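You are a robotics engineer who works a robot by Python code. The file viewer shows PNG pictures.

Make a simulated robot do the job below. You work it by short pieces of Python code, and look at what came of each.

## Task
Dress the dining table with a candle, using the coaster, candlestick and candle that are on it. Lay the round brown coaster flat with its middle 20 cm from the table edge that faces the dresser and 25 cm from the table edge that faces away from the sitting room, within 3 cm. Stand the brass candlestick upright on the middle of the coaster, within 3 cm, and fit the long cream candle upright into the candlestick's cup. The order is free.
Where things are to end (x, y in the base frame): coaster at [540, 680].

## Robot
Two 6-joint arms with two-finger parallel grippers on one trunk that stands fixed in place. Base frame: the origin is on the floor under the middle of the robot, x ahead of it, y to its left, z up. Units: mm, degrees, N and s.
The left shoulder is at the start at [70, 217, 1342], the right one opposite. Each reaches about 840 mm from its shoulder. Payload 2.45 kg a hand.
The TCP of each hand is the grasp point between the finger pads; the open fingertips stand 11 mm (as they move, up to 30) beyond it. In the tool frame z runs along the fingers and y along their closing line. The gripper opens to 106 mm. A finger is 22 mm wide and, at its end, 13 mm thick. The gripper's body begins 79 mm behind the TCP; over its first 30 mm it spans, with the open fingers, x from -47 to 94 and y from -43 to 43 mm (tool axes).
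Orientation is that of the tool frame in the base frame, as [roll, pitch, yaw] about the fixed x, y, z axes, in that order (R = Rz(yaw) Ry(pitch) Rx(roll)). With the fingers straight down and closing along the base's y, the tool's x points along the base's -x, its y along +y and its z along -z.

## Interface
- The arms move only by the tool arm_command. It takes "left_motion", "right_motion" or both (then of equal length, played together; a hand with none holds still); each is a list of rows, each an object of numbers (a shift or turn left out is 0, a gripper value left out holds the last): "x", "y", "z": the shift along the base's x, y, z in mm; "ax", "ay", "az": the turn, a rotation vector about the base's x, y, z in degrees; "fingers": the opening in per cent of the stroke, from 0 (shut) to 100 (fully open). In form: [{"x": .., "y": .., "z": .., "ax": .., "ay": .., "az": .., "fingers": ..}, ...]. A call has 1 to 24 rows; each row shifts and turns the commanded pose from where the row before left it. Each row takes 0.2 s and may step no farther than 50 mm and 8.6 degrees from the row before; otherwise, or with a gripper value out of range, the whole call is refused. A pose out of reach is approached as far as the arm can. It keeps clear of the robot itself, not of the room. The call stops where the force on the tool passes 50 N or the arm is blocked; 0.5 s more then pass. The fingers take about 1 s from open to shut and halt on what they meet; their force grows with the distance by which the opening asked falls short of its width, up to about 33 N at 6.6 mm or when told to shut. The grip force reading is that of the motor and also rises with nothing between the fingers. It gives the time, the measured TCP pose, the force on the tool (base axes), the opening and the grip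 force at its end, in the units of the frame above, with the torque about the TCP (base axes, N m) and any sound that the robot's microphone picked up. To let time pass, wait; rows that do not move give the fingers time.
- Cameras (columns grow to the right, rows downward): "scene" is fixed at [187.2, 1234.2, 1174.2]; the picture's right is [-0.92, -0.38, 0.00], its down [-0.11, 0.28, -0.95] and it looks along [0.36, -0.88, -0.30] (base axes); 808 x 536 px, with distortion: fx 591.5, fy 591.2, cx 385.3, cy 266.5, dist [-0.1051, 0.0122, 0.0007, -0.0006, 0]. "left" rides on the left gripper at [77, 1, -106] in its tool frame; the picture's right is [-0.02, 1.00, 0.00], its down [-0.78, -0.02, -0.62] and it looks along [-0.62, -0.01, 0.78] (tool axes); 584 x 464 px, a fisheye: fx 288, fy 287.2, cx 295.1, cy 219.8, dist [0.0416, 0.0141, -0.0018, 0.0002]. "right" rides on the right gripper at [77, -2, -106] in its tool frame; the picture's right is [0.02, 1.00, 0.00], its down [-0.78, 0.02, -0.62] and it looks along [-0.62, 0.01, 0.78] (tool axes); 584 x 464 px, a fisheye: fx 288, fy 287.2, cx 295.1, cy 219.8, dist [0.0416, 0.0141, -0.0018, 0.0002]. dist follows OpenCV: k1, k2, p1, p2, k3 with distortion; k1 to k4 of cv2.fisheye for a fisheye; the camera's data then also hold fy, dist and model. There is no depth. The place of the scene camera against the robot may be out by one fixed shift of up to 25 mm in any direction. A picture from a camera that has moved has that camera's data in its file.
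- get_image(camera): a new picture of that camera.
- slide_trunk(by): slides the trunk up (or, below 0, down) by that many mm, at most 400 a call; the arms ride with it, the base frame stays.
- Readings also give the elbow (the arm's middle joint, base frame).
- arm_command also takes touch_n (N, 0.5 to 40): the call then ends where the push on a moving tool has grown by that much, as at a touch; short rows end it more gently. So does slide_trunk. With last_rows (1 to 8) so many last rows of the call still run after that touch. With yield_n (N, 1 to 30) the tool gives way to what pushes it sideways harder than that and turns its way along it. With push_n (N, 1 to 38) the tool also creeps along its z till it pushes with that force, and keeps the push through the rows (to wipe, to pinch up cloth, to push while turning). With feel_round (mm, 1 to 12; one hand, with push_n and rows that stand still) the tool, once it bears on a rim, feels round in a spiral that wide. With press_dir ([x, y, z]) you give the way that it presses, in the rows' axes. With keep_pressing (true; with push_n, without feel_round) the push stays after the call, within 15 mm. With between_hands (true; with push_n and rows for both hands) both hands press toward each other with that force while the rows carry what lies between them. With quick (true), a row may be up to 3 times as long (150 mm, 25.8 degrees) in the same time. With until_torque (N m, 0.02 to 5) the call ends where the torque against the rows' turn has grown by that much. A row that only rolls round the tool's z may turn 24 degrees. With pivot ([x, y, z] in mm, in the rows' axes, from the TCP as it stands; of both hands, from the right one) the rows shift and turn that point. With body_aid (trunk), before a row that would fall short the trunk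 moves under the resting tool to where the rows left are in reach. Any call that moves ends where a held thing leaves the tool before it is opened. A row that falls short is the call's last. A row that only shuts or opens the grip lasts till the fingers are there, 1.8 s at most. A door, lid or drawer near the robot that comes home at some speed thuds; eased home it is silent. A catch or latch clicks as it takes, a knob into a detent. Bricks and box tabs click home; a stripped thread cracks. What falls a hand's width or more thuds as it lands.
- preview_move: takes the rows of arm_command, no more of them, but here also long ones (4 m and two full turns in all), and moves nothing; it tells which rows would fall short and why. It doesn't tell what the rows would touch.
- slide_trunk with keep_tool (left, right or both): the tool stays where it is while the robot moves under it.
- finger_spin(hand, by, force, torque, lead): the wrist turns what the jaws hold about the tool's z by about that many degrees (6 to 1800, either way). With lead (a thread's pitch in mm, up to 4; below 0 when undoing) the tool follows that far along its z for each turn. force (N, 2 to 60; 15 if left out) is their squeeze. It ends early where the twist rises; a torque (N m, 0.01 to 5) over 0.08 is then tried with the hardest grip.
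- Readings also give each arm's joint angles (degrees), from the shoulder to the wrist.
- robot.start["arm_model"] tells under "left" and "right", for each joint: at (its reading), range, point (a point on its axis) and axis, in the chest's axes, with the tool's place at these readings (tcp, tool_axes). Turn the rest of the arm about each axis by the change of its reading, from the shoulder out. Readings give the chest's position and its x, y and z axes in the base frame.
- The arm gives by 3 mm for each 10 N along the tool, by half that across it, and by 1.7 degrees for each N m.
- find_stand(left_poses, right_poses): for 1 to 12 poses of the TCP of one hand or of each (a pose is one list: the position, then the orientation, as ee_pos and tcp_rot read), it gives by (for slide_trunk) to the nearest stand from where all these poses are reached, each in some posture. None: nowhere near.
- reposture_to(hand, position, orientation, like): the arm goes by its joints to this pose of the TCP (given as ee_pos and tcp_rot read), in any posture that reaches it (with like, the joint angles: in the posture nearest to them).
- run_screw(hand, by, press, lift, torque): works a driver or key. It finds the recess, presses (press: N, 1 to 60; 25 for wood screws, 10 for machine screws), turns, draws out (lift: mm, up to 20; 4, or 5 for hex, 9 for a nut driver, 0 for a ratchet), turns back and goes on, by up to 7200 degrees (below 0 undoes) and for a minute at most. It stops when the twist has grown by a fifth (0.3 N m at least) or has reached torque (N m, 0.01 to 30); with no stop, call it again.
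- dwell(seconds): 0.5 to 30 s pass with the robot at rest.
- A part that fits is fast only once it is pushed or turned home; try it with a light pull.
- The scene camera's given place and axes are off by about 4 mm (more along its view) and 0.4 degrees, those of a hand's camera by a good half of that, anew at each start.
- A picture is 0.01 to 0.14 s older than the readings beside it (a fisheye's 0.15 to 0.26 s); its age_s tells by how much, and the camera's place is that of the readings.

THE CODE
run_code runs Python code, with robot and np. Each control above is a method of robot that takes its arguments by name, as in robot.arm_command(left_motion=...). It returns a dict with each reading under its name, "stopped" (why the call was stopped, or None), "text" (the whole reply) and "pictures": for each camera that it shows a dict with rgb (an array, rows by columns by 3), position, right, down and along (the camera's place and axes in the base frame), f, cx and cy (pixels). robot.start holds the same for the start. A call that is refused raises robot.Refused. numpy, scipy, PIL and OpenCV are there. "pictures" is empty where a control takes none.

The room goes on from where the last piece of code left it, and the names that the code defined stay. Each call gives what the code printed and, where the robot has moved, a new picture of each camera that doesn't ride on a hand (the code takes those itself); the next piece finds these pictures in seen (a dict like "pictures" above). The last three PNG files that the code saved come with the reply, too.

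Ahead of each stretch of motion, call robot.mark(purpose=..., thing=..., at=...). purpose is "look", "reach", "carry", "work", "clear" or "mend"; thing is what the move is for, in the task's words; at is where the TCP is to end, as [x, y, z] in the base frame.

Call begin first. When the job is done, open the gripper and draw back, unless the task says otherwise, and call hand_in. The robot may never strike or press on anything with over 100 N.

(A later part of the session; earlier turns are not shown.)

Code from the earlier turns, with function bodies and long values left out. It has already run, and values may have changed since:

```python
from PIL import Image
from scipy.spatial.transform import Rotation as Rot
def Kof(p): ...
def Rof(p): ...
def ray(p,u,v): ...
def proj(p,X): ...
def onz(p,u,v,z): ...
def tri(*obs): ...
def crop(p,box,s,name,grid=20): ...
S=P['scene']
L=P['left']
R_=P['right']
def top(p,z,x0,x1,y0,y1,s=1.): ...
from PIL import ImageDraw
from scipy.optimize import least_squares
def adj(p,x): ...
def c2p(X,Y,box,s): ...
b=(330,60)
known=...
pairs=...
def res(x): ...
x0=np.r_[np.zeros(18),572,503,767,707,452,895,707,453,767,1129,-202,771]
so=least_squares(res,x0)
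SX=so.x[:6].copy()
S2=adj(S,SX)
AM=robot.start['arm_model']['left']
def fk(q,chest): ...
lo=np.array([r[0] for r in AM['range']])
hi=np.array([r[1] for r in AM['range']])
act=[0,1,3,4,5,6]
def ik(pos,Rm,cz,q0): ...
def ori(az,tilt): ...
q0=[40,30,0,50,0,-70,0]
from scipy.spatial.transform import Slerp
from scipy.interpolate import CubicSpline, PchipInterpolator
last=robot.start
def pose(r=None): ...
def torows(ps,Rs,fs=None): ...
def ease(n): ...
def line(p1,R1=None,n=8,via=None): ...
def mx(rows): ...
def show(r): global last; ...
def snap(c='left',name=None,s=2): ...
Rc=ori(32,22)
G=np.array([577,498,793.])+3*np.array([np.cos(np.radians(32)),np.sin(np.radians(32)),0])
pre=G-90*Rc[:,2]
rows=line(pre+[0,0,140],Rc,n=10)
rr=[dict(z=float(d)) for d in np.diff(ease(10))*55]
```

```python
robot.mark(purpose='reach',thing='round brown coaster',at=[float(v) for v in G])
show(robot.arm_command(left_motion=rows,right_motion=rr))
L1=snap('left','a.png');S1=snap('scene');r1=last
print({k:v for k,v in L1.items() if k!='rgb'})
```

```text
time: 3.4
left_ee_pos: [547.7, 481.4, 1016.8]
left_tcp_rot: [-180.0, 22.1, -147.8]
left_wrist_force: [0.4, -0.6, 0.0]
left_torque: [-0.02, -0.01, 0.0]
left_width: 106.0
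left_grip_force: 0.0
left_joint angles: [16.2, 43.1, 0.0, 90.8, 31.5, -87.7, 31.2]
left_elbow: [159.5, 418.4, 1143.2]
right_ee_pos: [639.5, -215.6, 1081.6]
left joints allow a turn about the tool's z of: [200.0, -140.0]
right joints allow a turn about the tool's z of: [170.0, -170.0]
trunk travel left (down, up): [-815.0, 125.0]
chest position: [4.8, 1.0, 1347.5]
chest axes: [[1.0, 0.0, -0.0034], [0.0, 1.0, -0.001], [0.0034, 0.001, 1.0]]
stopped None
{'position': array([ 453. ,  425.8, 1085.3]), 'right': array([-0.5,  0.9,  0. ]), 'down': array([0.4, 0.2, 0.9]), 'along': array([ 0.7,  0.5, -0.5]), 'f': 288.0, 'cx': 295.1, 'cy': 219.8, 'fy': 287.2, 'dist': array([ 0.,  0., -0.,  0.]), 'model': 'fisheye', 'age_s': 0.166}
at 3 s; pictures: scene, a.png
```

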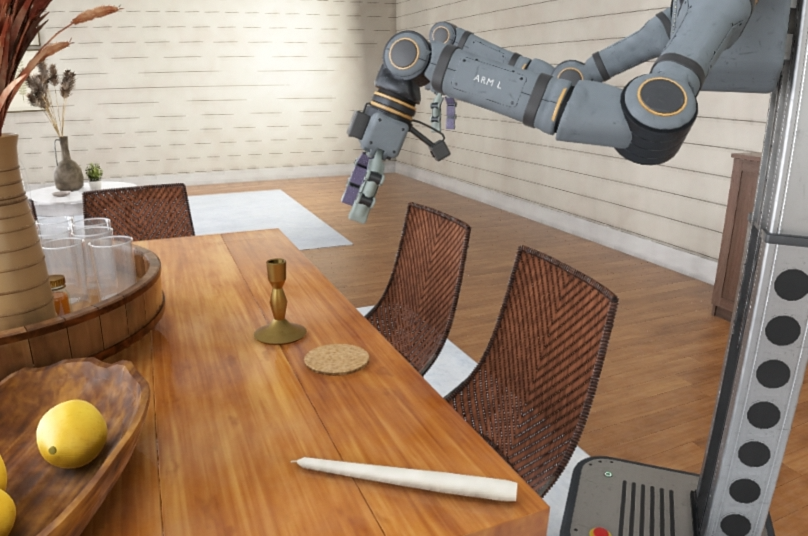

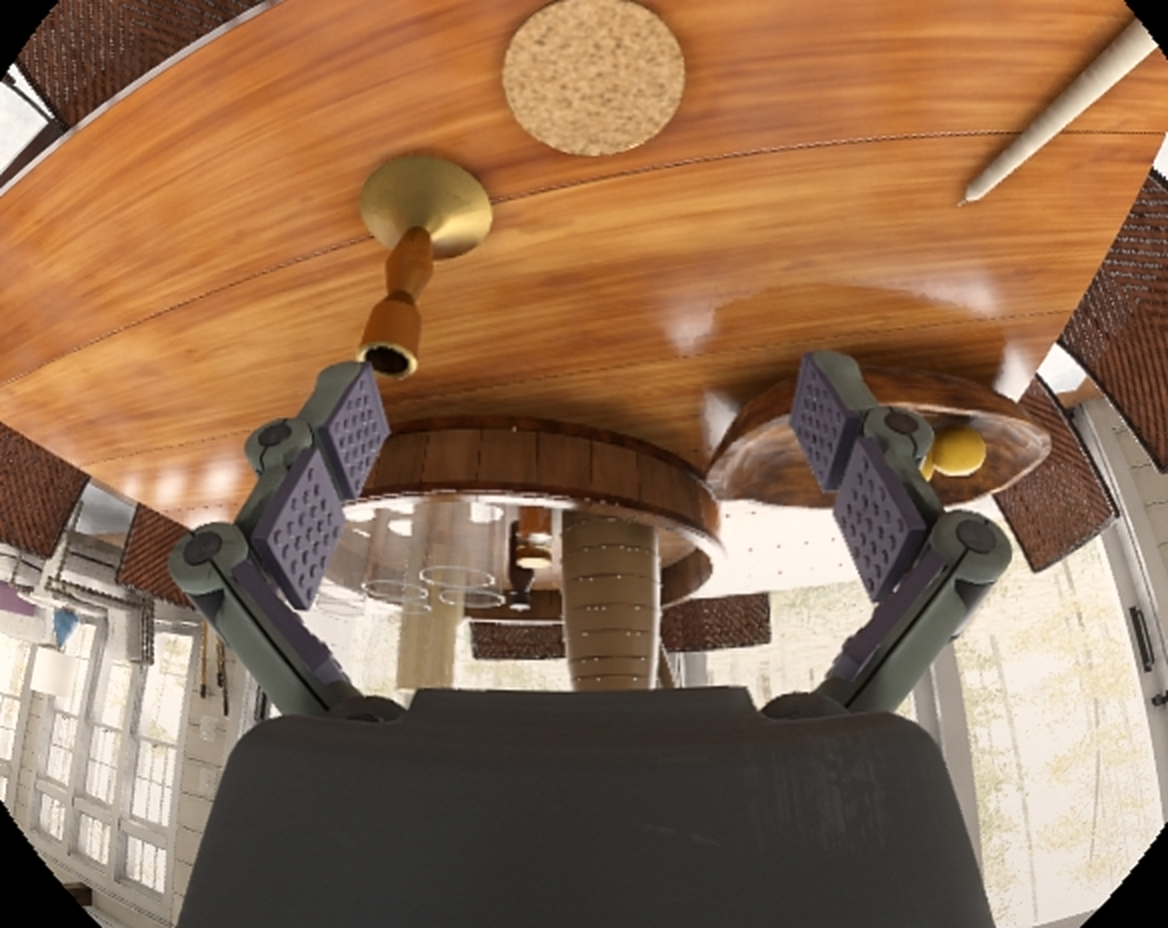

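```python
show(robot.slide_trunk(by=-140))
L2=snap('left','a.png');S2b=snap('scene');r2=last
```

```text
time: 5.7
left_ee_pos: [546.9, 482.1, 878.0]
left_tcp_rot: [-180.0, 22.1, -147.8]
left_wrist_force: [0.2, 0.7, -0.6]
left_torque: [0.0, -0.01, 0.02]
left_width: 106.0
left_grip_force: 0.1
left_joint angles: [16.3, 43.1, 0.0, 90.8, 31.5, -87.8, 31.2]
left_elbow: [158.9, 419.1, 1004.2]
right_ee_pos: [639.2, -217.1, 942.5]
trunk travel left (down, up): [-675.0, 265.0]
chest position: [3.8, 1.7, 1206.1]
chest axes: [[1.0, 0.0, -0.0032], [0.0, 1.0, -0.001], [0.0032, 0.001, 1.0]]
stopped None
at 6 s; pictures: scene, a.png
```

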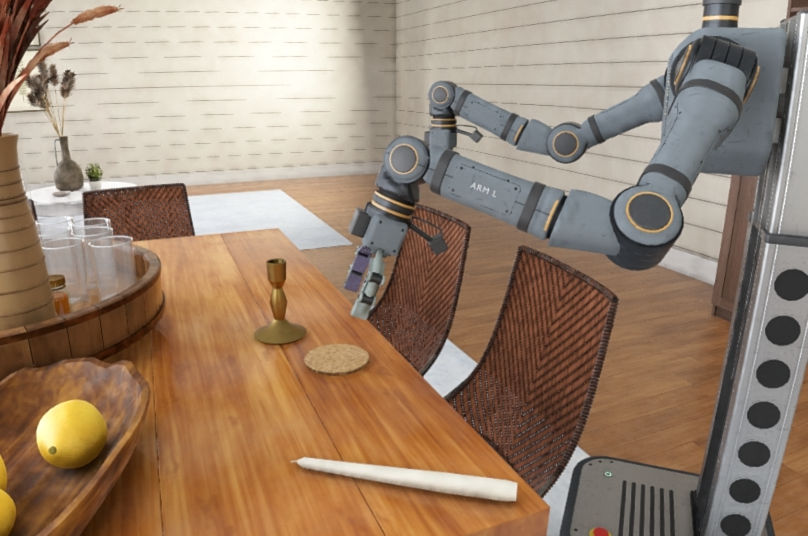

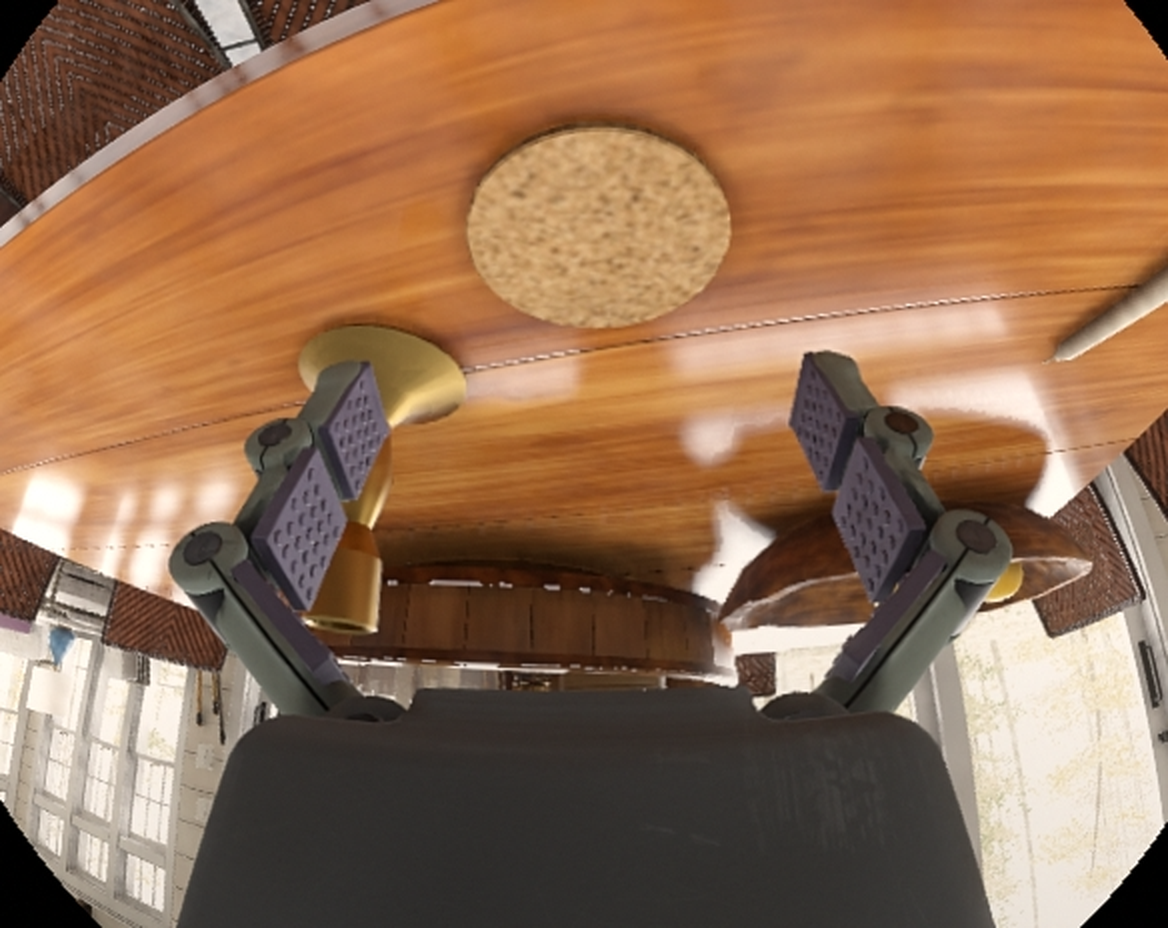

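```python
from scipy.ndimage import map_coordinates, gaussian_filter, gaussian_filter1d
def rim(p,c,r0,dr=9,ch=2,sign=-1,angs=None):
    im=gaussian_filter(p['rgb'][...,ch].astype(float),.6);out=[]
    rs=np.arange(r0-dr,r0+dr,.1)
    for a in (np.radians(np.arange(0,360,4)) if angs is None else angs):
        uv=proj(p,np.array(c)+np.c_[rs*np.cos(a),rs*np.sin(a),0*rs])
        if uv[:,1].min()<1: continue
        v=map_coordinates(im,[uv[:,1],uv[:,0]],order=3);g=sign*gaussian_filter1d(v,6,order=1);out.append(uv[np.argmax(g)])
    return np.array(out)
views=[L,L1,L2];E=[rim(p,[577,498,780],49,6) for p in views]
def fitc(p,e,z):
    X=np.array([onz(p,*uv,z) for uv in e])[:,:2]
    s=least_squares(lambda x:np.linalg.norm(X-x[:2],axis=1)-x[2],[*X.mean(0),40],loss='soft_l1',f_scale=.4);return s.x,np.median(abs(s.fun))
for z in (772,776,780,784,788):
    print(z,[fitc(p,e,z) for p,e in zip(views,E)])
print('cup',tri((L,479.5,161.2),(L1,193.5,180)))
print('tip',tri((L1,483,100),(L2,527,179.5)),tri((L1,483,100),(L2,527,179.5),(S2,296,461.5)))
im=crop(L2,(220,50,380,175),7,'a.png');d=ImageDraw.Draw(im)
for u,v in E[2]:
    u=(u-220+.5)*7;v=(v-50+.5)*7;d.ellipse([u-2,v-2,u+2,v+2],fill=(0,0,255))
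im.save('a.png')
crop(L2,(130,160,460,320),4,'b.png');crop(L1,(160,70,260,200),8,'c.png')
```

```text
772 [(array([575.1, 503.9,  50. ]), np.float64(0.16125458054927577)), (array([578.4, 504.9,  50.6]), np.float64(0.2941463307599861)), (array([579.9, 505.8,  51.2]), np.float64(0.2200929056607066))]
776 [(array([575. , 501.2,  49.5]), np.float64(0.15982401097724264)), (array([576.8, 503.9,  49.9]), np.float64(0.29021810853952346)), (array([577. , 503.9,  50. ]), np.float64(0.2149728921761529))]
780 [(array([574.9, 498.6,  49.1]), np.float64(0.15839400836178896)), (array([575.2, 502.9,  49.3]), np.float64(0.28629354586998446)), (array([574.1, 502. ,  48.8]), np.float64(0.20985749560077238))]
784 [(array([574.8, 495.9,  48.6]), np.float64(0.15696456936436576)), (array([573.6, 501.9,  48.6]), np.float64(0.2823726756353473)), (array([571.1, 500.2,  47.7]), np.float64(0.2047466234725519))]
788 [(array([574.7, 493.2,  48.1]), np.float64(0.15553566157952758)), (array([572. , 500.8,  48. ]), np.float64(0.2786300895688285)), (array([568.2, 498.3,  46.5]), np.float64(0.19964016864800982))]
cup (array([711.2, 454.1, 900.3]), [1.6, 1.6])
tip (array([494.8, 760.4, 776. ]), [0.3, 0.3]) (array([494.3, 753.6, 781.1]), [1.1, 1.5, 1.1])
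at 6 s; pictures: a.png, b.png, c.png
```

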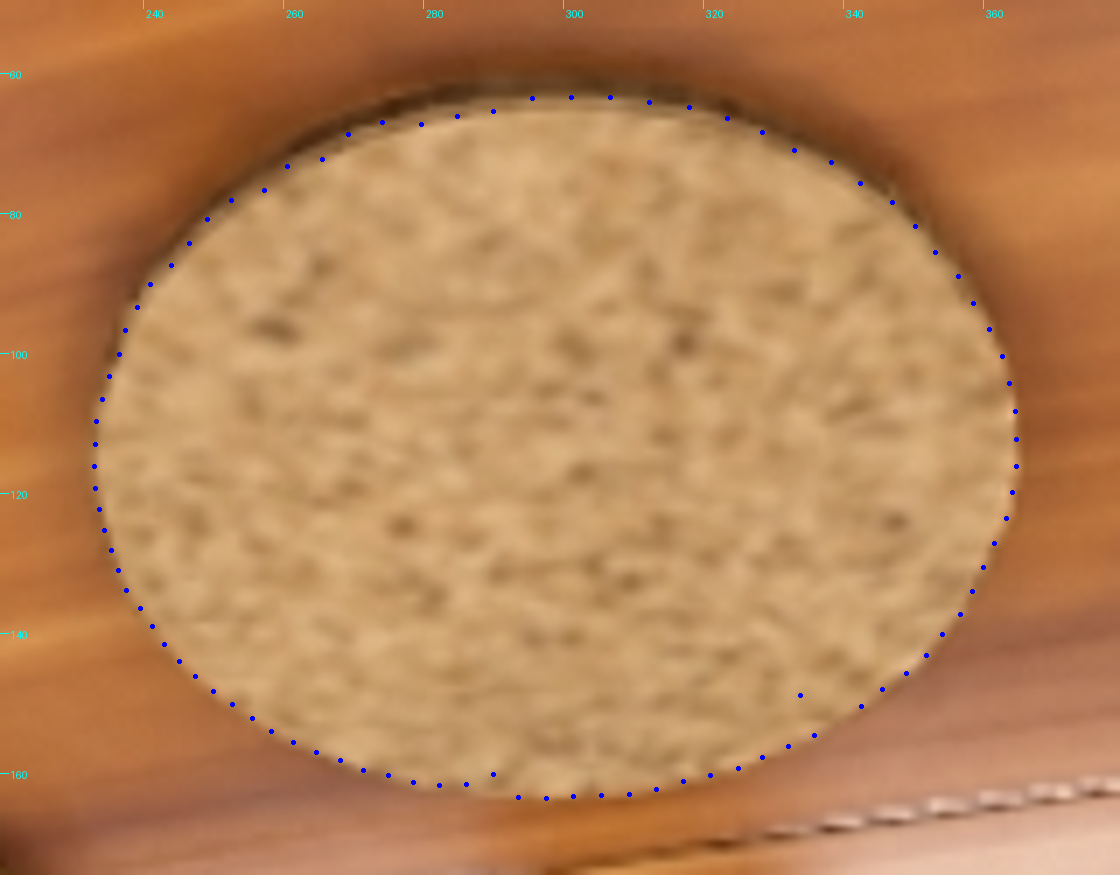

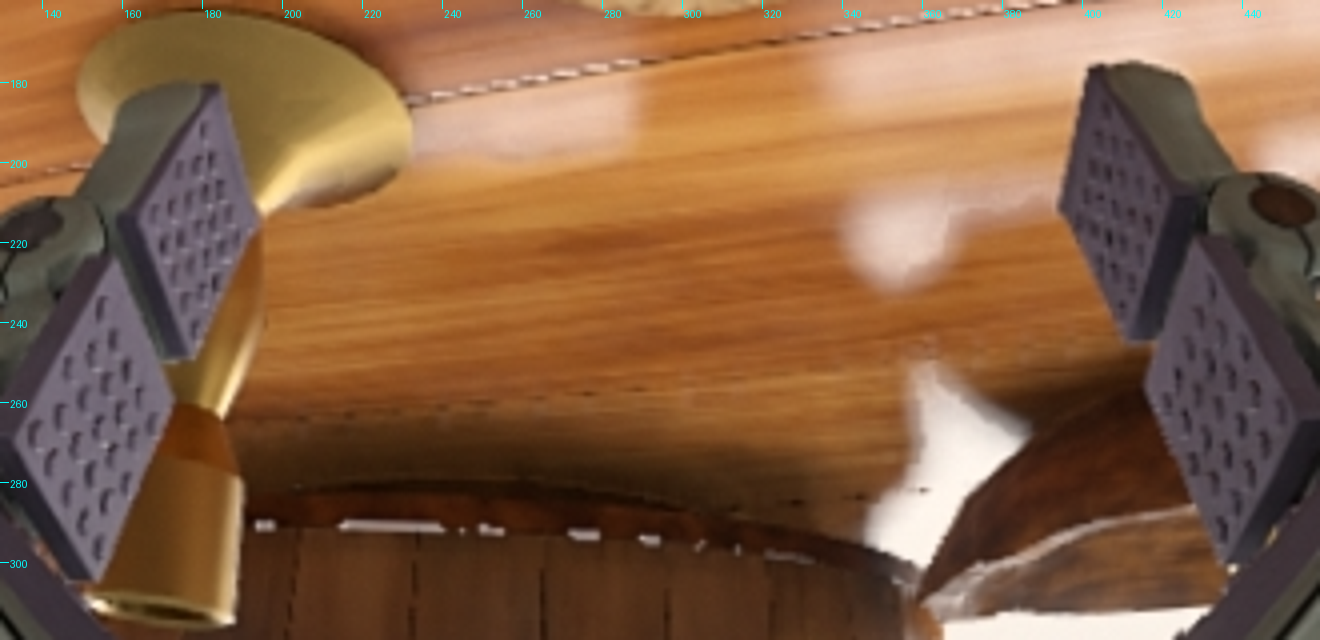

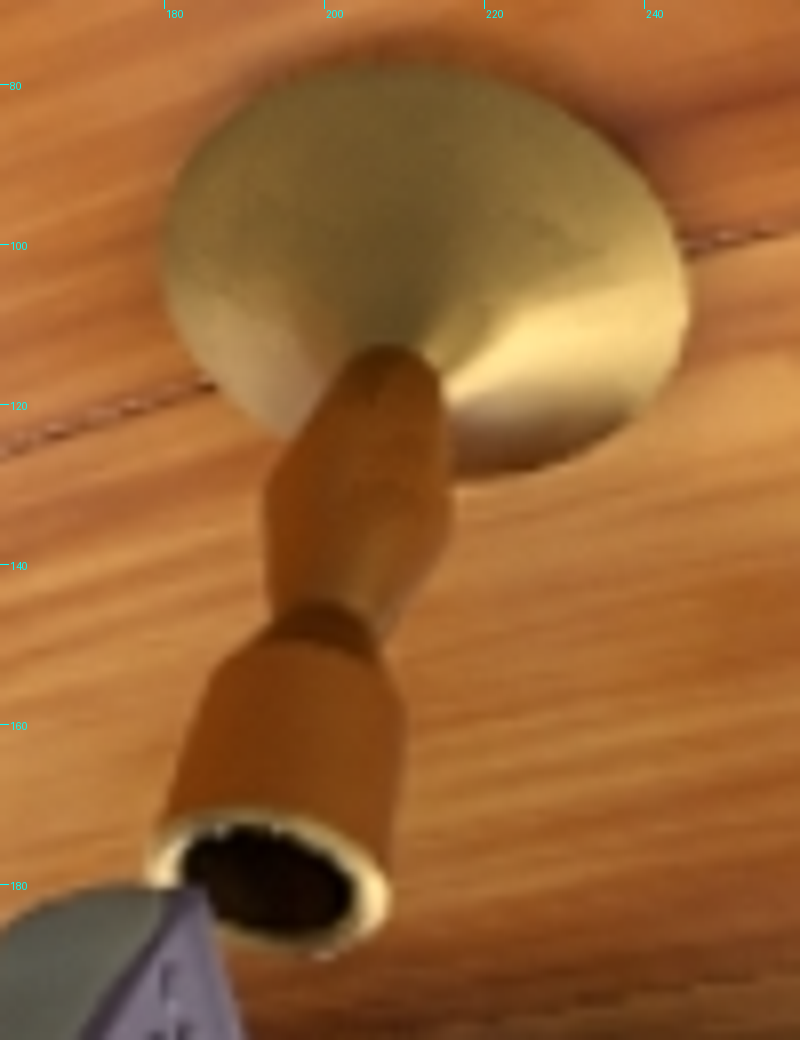

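```python
p0,R0=pose()
def toolray(p,r,u,v):
    t,Rm=pose(r);o,d=ray(p,u,v);return Rm.T@(o-t),Rm.T@d
for uv,y in [((184,180.5),-53),((194.5,213),-53),((163,213.5),-53),((177.7,249),-53),((401.5,176),53),((393.8,209),53),((423.5,208),53),((410.5,244),53)]:
    o,d=toolray(L2,r2,*uv);print(o+d*(y-o[1])/d[1], o+d*(11-o[2])/d[2])
print(o)
# thickness from the near edge
a=onz(L2,299,63.3,776.5)
for z in (773,772,771,770): print(z,proj(L2,[a[0],a[1],z]))
print(L2['rgb'][54:68,290:300].mean(1))
crop(S,(296,335,376,385),14,'a.png',10)
```

```text
[ 10.9 -53.   10.4] [ 10.6 -53.3  11. ]
[ -9.9 -53.   12.1] [ -9.1 -52.5  11. ]
[ 11.8 -53.  -17. ] [ -8.9 -70.7  11. ]
[ -9.  -53.  -15.9] [-35.1 -69.9  11. ]
[ 7.2 53.  17.3] [10.8 50.3 11. ]
[-14.   53.   18.3] [-8.6 49.9 11. ]
[  9.5  53.  -13. ] [-8.2 66.5 11. ]
[-12.5  53.  -11.2] [-33.7  65.2  11. ]
[  76.2    2.  -103.7]
773 [[298.9  60.7]]
772 [[298.9  59.9]]
771 [[298.9  59.2]]
770 [[298.8  58.5]]
[[145.   84.7  49.9]
 [139.5  81.3  47.3]
 [131.6  74.9  41. ]
 [123.9  68.3  33. ]
 [120.8  66.1  29.3]
 [114.   62.7  26. ]
 [109.6  64.3  30.7]
 [106.6  68.4  38. ]
 [100.5  65.8  35.5]
 [112.6  77.   42.6]
 [154.9 116.1  75.4]
 [165.1 123.5  77.4]
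 [201.4 158.2 108.1]
 [203.4 159.2 107. ]]
at 6 s; pictures: a.png
```

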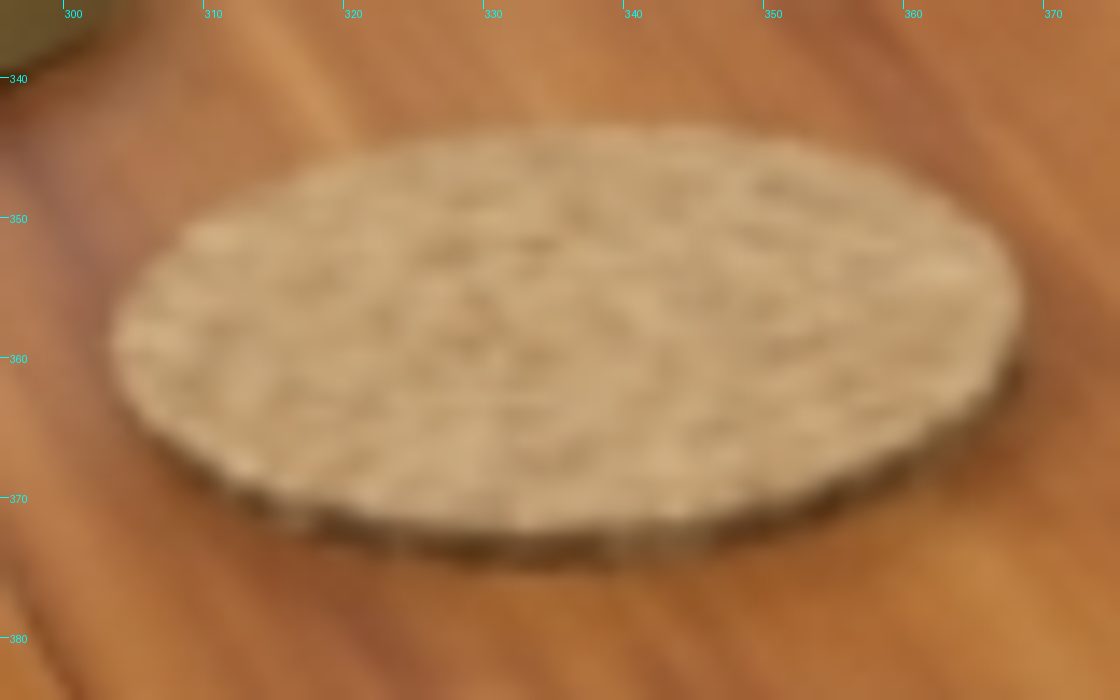

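```python
h=np.array([np.cos(np.radians(32.2)),np.sin(np.radians(32.2)),0]);p0,R0=pose()
G=np.array([576.7,503.7,787])+2.5*h+1.4*R0[:,1]
tgt=G+[0,0,16]
rows=line(tgt,None,n=5);print(G,mx(rows))
robot.mark(purpose='reach',thing='round brown coaster',at=[float(v) for v in G])
show(robot.arm_command(left_motion=rows))
L3=snap('left','a.png');r3=last
e=rim(L3,[576.7,503.7,776.5],50,4)
for z in (774,776,778,780): print(z,fitc(L3,e,z),fitc(L2,E[2],z))
```

```text
[578.1 506.2 787. ] (np.float64(21.181002670112097), np.float64(0.0))
time: 7.9
left_ee_pos: [578.2, 507.5, 799.6]
left_tcp_rot: [-180.0, 22.1, -147.8]
left_wrist_force: [-0.4, 0.3, 0.1]
left_torque: [0.03, -0.01, -0.02]
left_width: 106.0
left_grip_force: 0.0
left_joint angles: [22.7, 34.5, 0.0, 70.6, 23.7, -75.6, 21.8]
left_elbow: [191.8, 386.0, 989.6]
right_ee_pos: [639.2, -217.2, 941.1]
left joints allow a turn about the tool's z of: [190.0, -150.0]
trunk travel left (down, up): [-675.0, 265.0]
chest position: [3.7, 1.5, 1206.9]
chest axes: [[1.0, 0.0, -0.0036], [0.0, 1.0, -0.001], [0.0036, 0.001, 1.0]]
stopped None
774 (array([579.3, 506. ,  51.5]), np.float64(0.4464006589074856)) (array([578.5, 504.8,  50.6]), np.float64(0.21753231157027386))
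776 (array([577.3, 504.8,  50.4]), np.float64(0.4356540883247746)) (array([577. , 503.9,  50. ]), np.float64(0.2149728921761529))
778 (array([575.3, 503.5,  49.3]), np.float64(0.4249399484617733)) (array([575.5, 503. ,  49.4]), np.float64(0.21241462253484045))
780 (array([573.3, 502.3,  48.3]), np.float64(0.4142593801338599)) (array([574.1, 502. ,  48.8]), np.float64(0.20985749560077238))
at 8 s; pictures: scene, a.png
```

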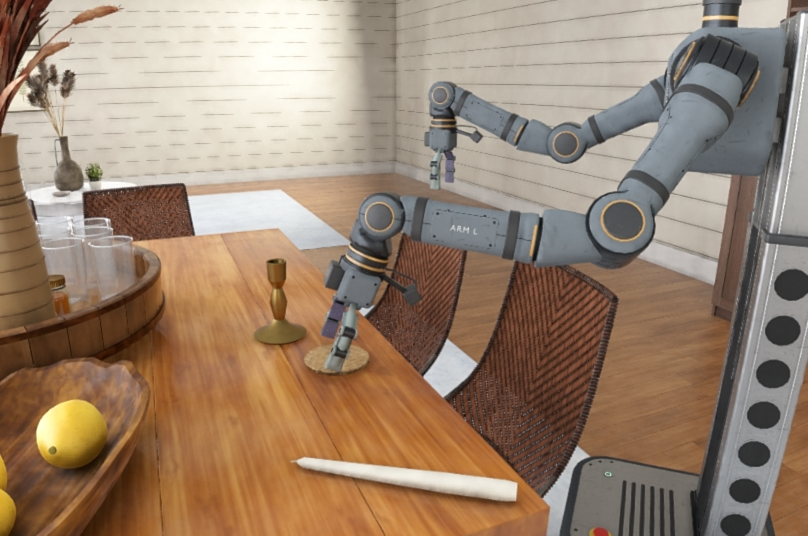

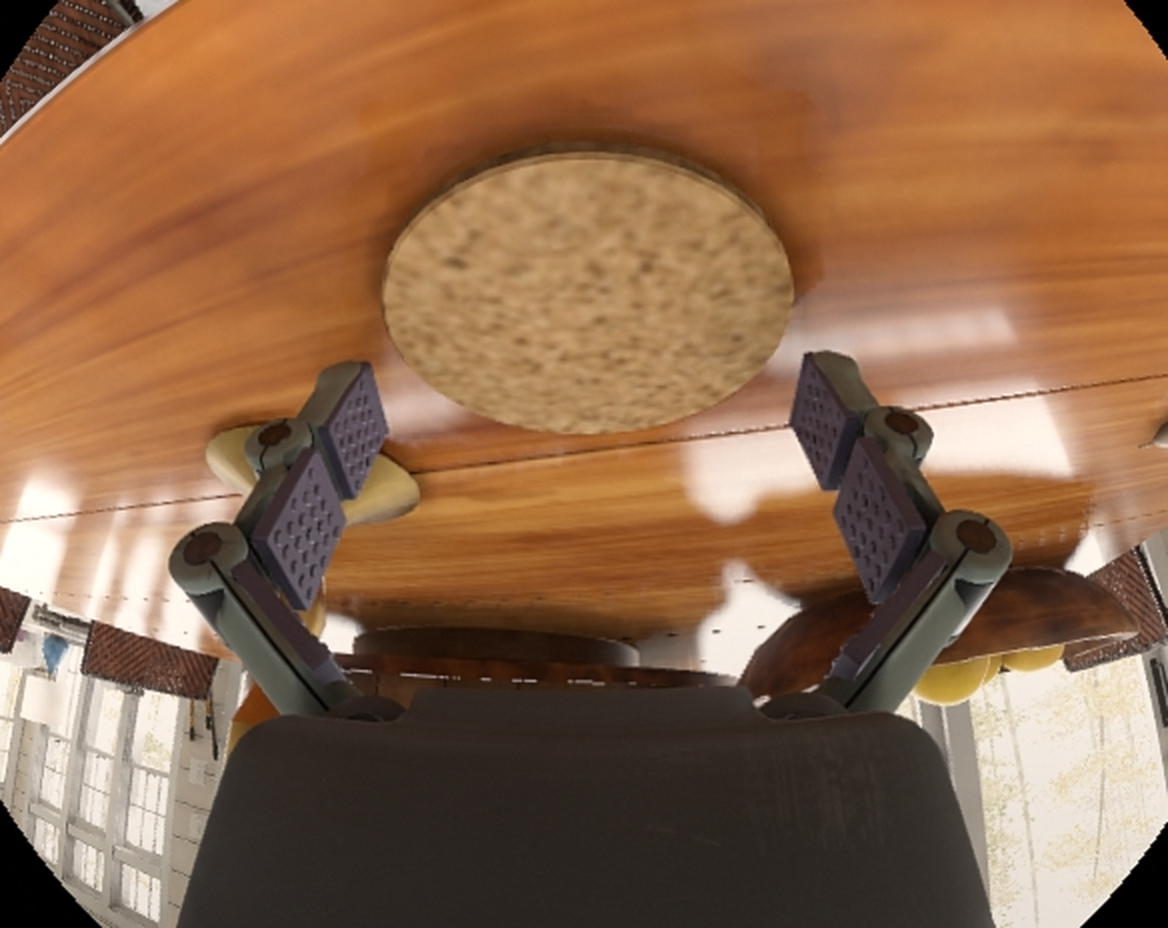

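```python
show(robot.arm_command(left_motion=[dict(z=-4),dict(z=-4),dict(z=-2.5)]+[dict(z=-1.2)]*6,touch_n=3))
L4=snap('left','a.png')
```

```text
time: 9.8
left_ee_pos: [579.2, 504.4, 789.1]
left_tcp_rot: [179.9, 22.1, -147.8]
left_wrist_force: [0.4, -1.3, 0.2]
left_torque: [0.01, -0.02, -0.03]
left_width: 106.0
left_grip_force: 0.6
left_joint angles: [22.7, 33.7, 0.0, 68.9, 23.0, -74.0, 21.4]
left_elbow: [193.7, 381.1, 986.8]
right_ee_pos: [639.2, -217.3, 941.1]
left joints allow a turn about the tool's z of: [190.0, -150.0]
trunk travel left (down, up): [-675.0, 265.0]
chest position: [3.6, 1.3, 1206.8]
chest axes: [[1.0, 0.0, -0.0036], [0.0, 1.0, -0.0008], [0.0036, 0.0008, 1.0]]
stopped in row 7 (left hand): the force on the tool changed by as much as was asked; the commanded pose now lies on the row's line, as far along as the tool got
stopped stopped in row 7 (left hand): the force on the tool changed by as much as was asked; the commanded pose now lies on the row's line, as far along as the tool got
at 10 s; pictures: scene, a.png
```

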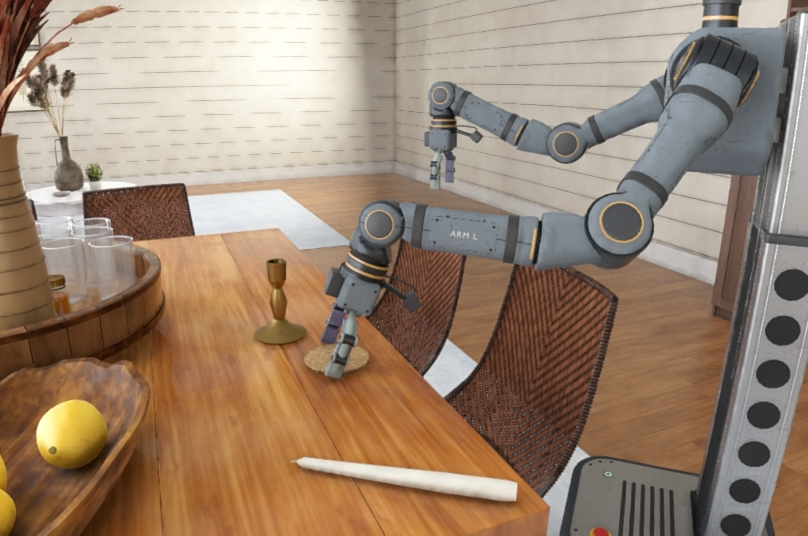

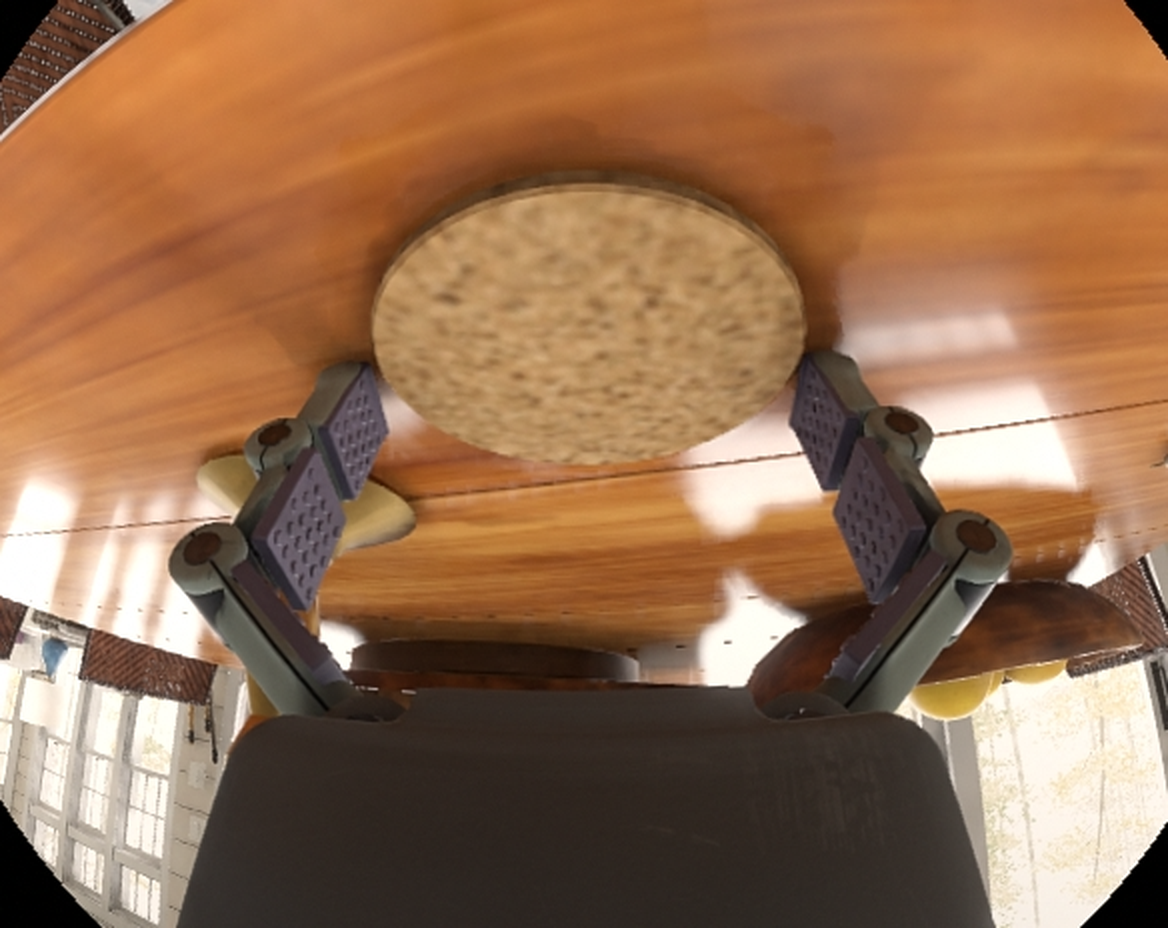

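```python
show(robot.arm_command(left_motion=[dict(z=1.2,fingers=95),dict(z=.8,fingers=89),{},{},{}]))
L5=snap('left','a.png');crop(snap('scene'),(280,290,400,400),8,'b.png')
```

```text
time: 11.1
left_ee_pos: [578.5, 505.8, 793.3]
left_tcp_rot: [179.9, 22.1, -147.8]
left_wrist_force: [-1.7, -0.7, 3.6]
left_mean force: [-1.0, -0.97, 3.82]
left_torque: [-0.02, 0.02, 0.05]
left_width: 99.1
left_grip_force: 18.9
left_joint angles: [22.8, 34.0, 0.0, 69.4, 23.2, -74.6, 21.5]
left_elbow: [195.2, 382.7, 984.6]
right_ee_pos: [638.9, -217.7, 941.2]
left joints allow a turn about the tool's z of: [190.0, -150.0]
trunk travel left (down, up): [-675.0, 265.0]
chest position: [4.1, -0.3, 1207.9]
chest axes: [[1.0, 0.0, -0.003], [0.0, 1.0, -0.0004], [0.003, 0.0004, 1.0]]
stopped None
at 11 s; pictures: scene, a.png, b.png
```

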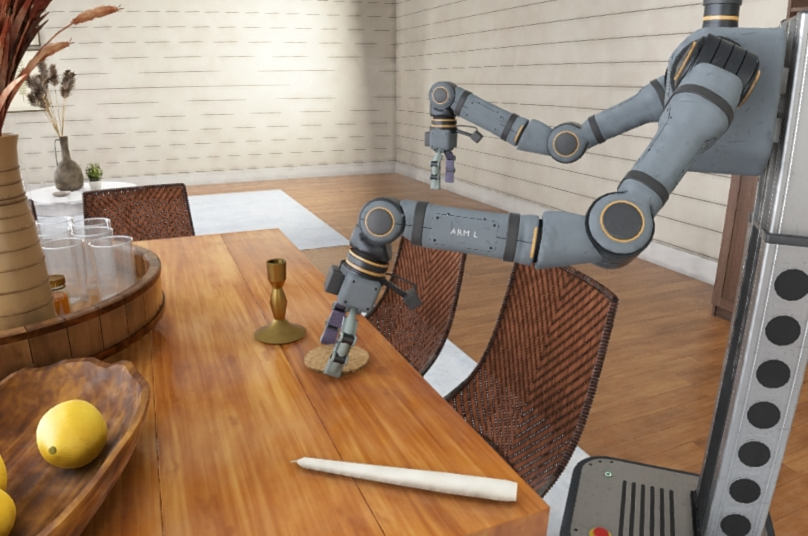

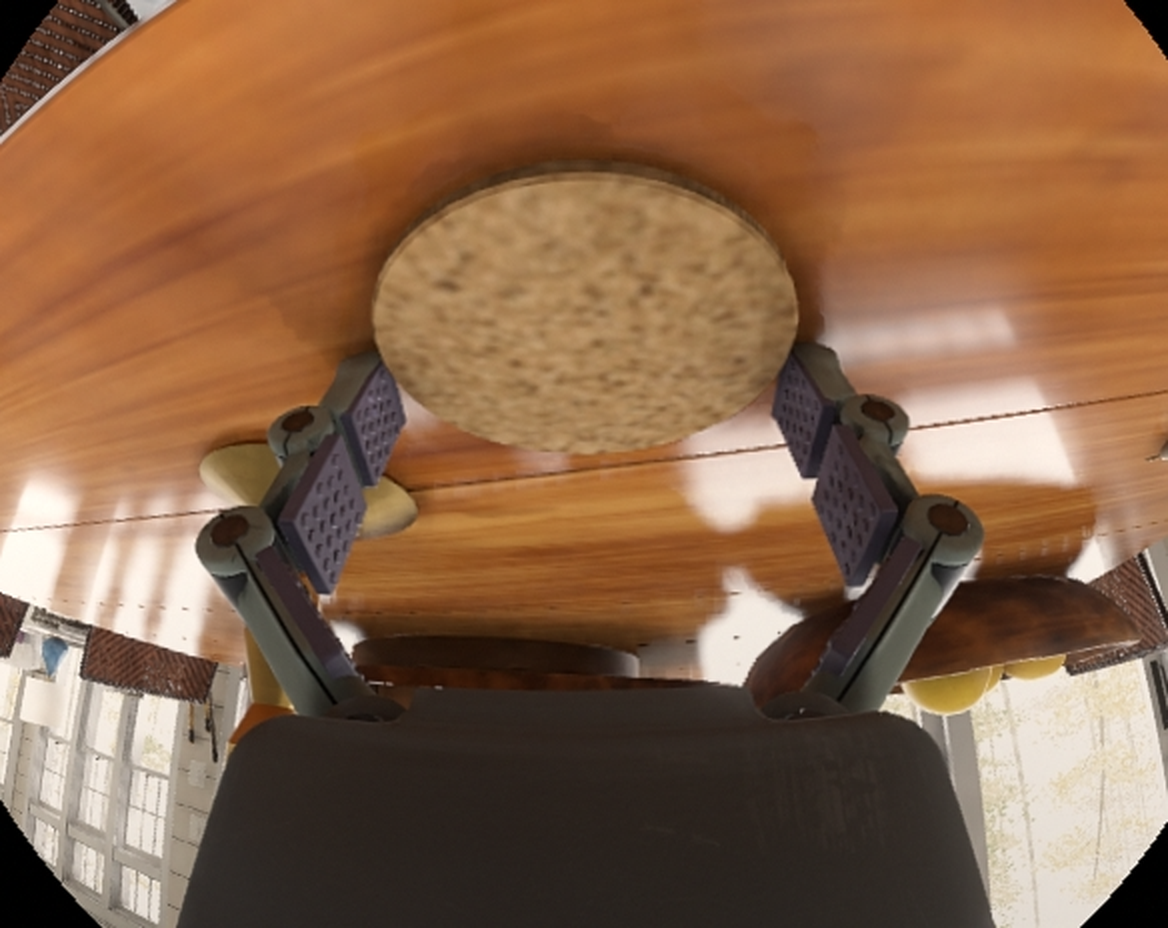

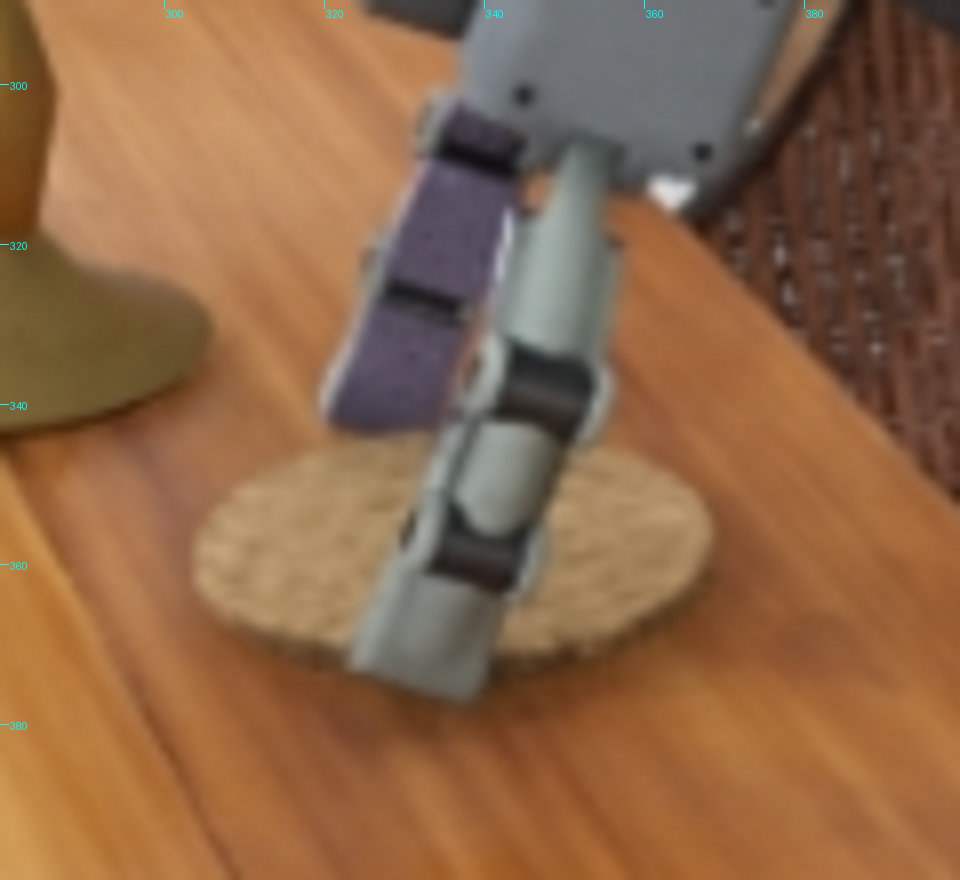

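```python
p0,R0=pose();R1=Rot.from_euler('z',11,degrees=True).as_matrix()@R0
T=np.array([542,682,793.])
rows=line(T+[0,0,9],R1,n=12,via=[p0+[-1,5,18],p0*.75+T*.25+[0,0,27],p0*.2+T*.8+[0,0,25]]);print(mx(rows))
pv=robot.preview_move(left_motion=rows+[dict(z=-12)])['text'];print(pv)
if 'every row' in pv:
    robot.mark(purpose='carry',thing='round brown coaster',at=[float(v) for v in T])
    show(robot.arm_command(left_motion=rows))
    L6=snap('left','a.png');r6=last
```

```text
(np.float64(24.924814820288546), np.float64(1.2173913043478315))
every row is in reach
time: 14.6
left_ee_pos: [541.9, 682.1, 799.4]
left_tcp_rot: [179.8, 21.9, -137.0]
left_wrist_force: [0.1, 0.6, -0.3]
left_torque: [0.0, -0.02, 0.0]
left_width: 99.1
left_grip_force: 18.8
left_joint angles: [41.6, 43.9, 0.0, 31.2, 28.7, -61.4, 7.3]
left_elbow: [232.1, 426.3, 1062.2]
right_ee_pos: [639.2, -217.2, 941.1]
left joints allow a turn about the tool's z of: [180.0, -160.0]
trunk travel left (down, up): [-675.0, 265.0]
chest position: [5.6, 2.9, 1205.9]
chest axes: [[1.0, 0.0, -0.0036], [0.0, 1.0, -0.0014], [0.0036, 0.0014, 1.0]]
stopped None
at 15 s; pictures: scene, a.png
```

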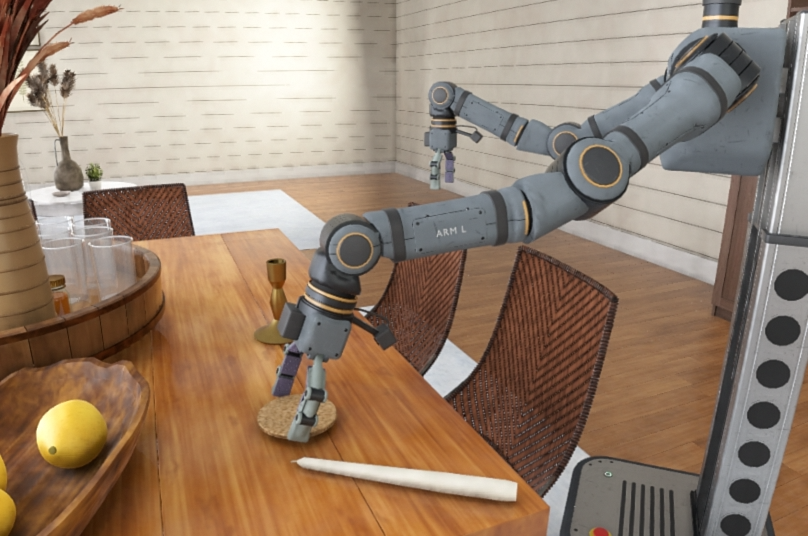

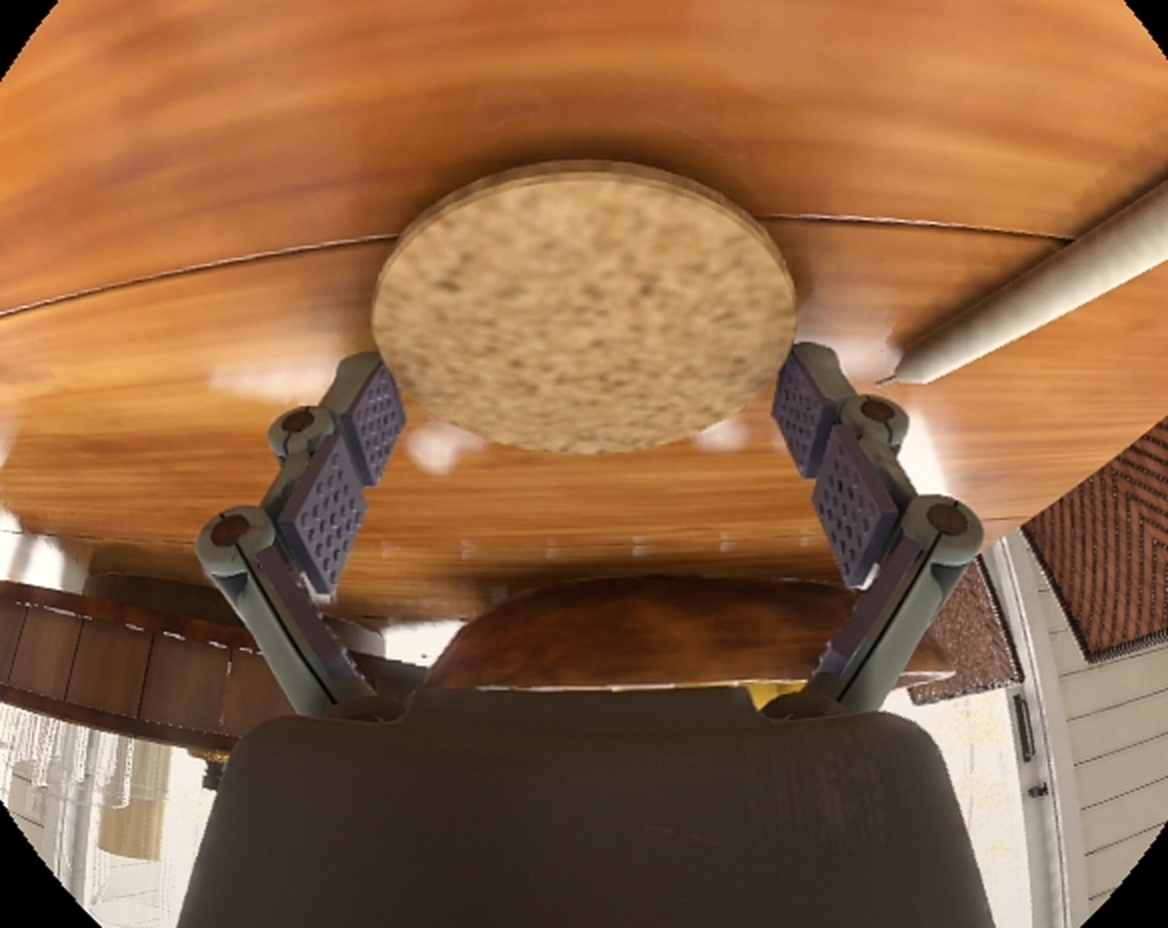

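```python
show(robot.arm_command(left_motion=[dict(z=-3),dict(z=-2.5)]+[dict(z=-1.5)]*6,touch_n=2.5))
if last['stopped']:
    robot.mark(purpose='clear',thing='round brown coaster',at=[528.,668.,850.])
    show(robot.arm_command(left_motion=[dict(fingers=100)]))
L7=snap('left','a.png');r7=last
```

```text
time: 16.3
left_ee_pos: [542.2, 682.6, 792.5]
left_tcp_rot: [-180.0, 22.0, -136.9]
left_wrist_force: [-0.1, 0.7, 1.0]
left_torque: [-0.06, -0.05, 0.01]
left_width: 99.1
left_grip_force: 19.0
left_joint angles: [42.5, 43.4, 0.0, 29.0, 28.4, -59.9, 6.5]
left_elbow: [239.8, 421.6, 1062.8]
right_ee_pos: [639.2, -217.1, 941.1]
left joints allow a turn about the tool's z of: [180.0, -160.0]
trunk travel left (down, up): [-675.0, 265.0]
chest position: [5.4, 2.8, 1205.9]
chest axes: [[1.0, 0.0, -0.0035], [0.0, 1.0, -0.0013], [0.0035, 0.0013, 1.0]]
stopped in row 6 (left hand): the force on the tool changed by as much as was asked; the commanded pose now lies on the row's line, as far along as the tool got
stopped stopped in row 6 (left hand): the force on the tool changed by as much as was asked; the commanded pose now lies on the row's line, as far along as the tool got
time: 16.9
left_ee_pos: [542.5, 681.3, 791.8]
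left_tcp_rot: [-180.0, 21.9, -136.9]
left_wrist_force: [-0.1, 0.6, 0.4]
left_mean force: [0.29, 0.33, 0.43]
left_torque: [0.0, 0.03, 0.0]
left_width: 105.9
left_grip_force: 0.0
left_joint angles: [42.4, 43.4, 0.0, 29.1, 28.4, -60.0, 6.6]
left_elbow: [239.8, 421.6, 1062.8]
right_ee_pos: [639.3, -217.1, 941.0]
left joints allow a turn about the tool's z of: [180.0, -160.0]
trunk travel left (down, up): [-675.0, 265.0]
chest position: [5.7, 2.9, 1205.8]
chest axes: [[1.0, 0.0, -0.0037], [0.0, 1.0, -0.0015], [0.0037, 0.0015, 1.0]]
stopped None
at 17 s; pictures: scene, a.png
```

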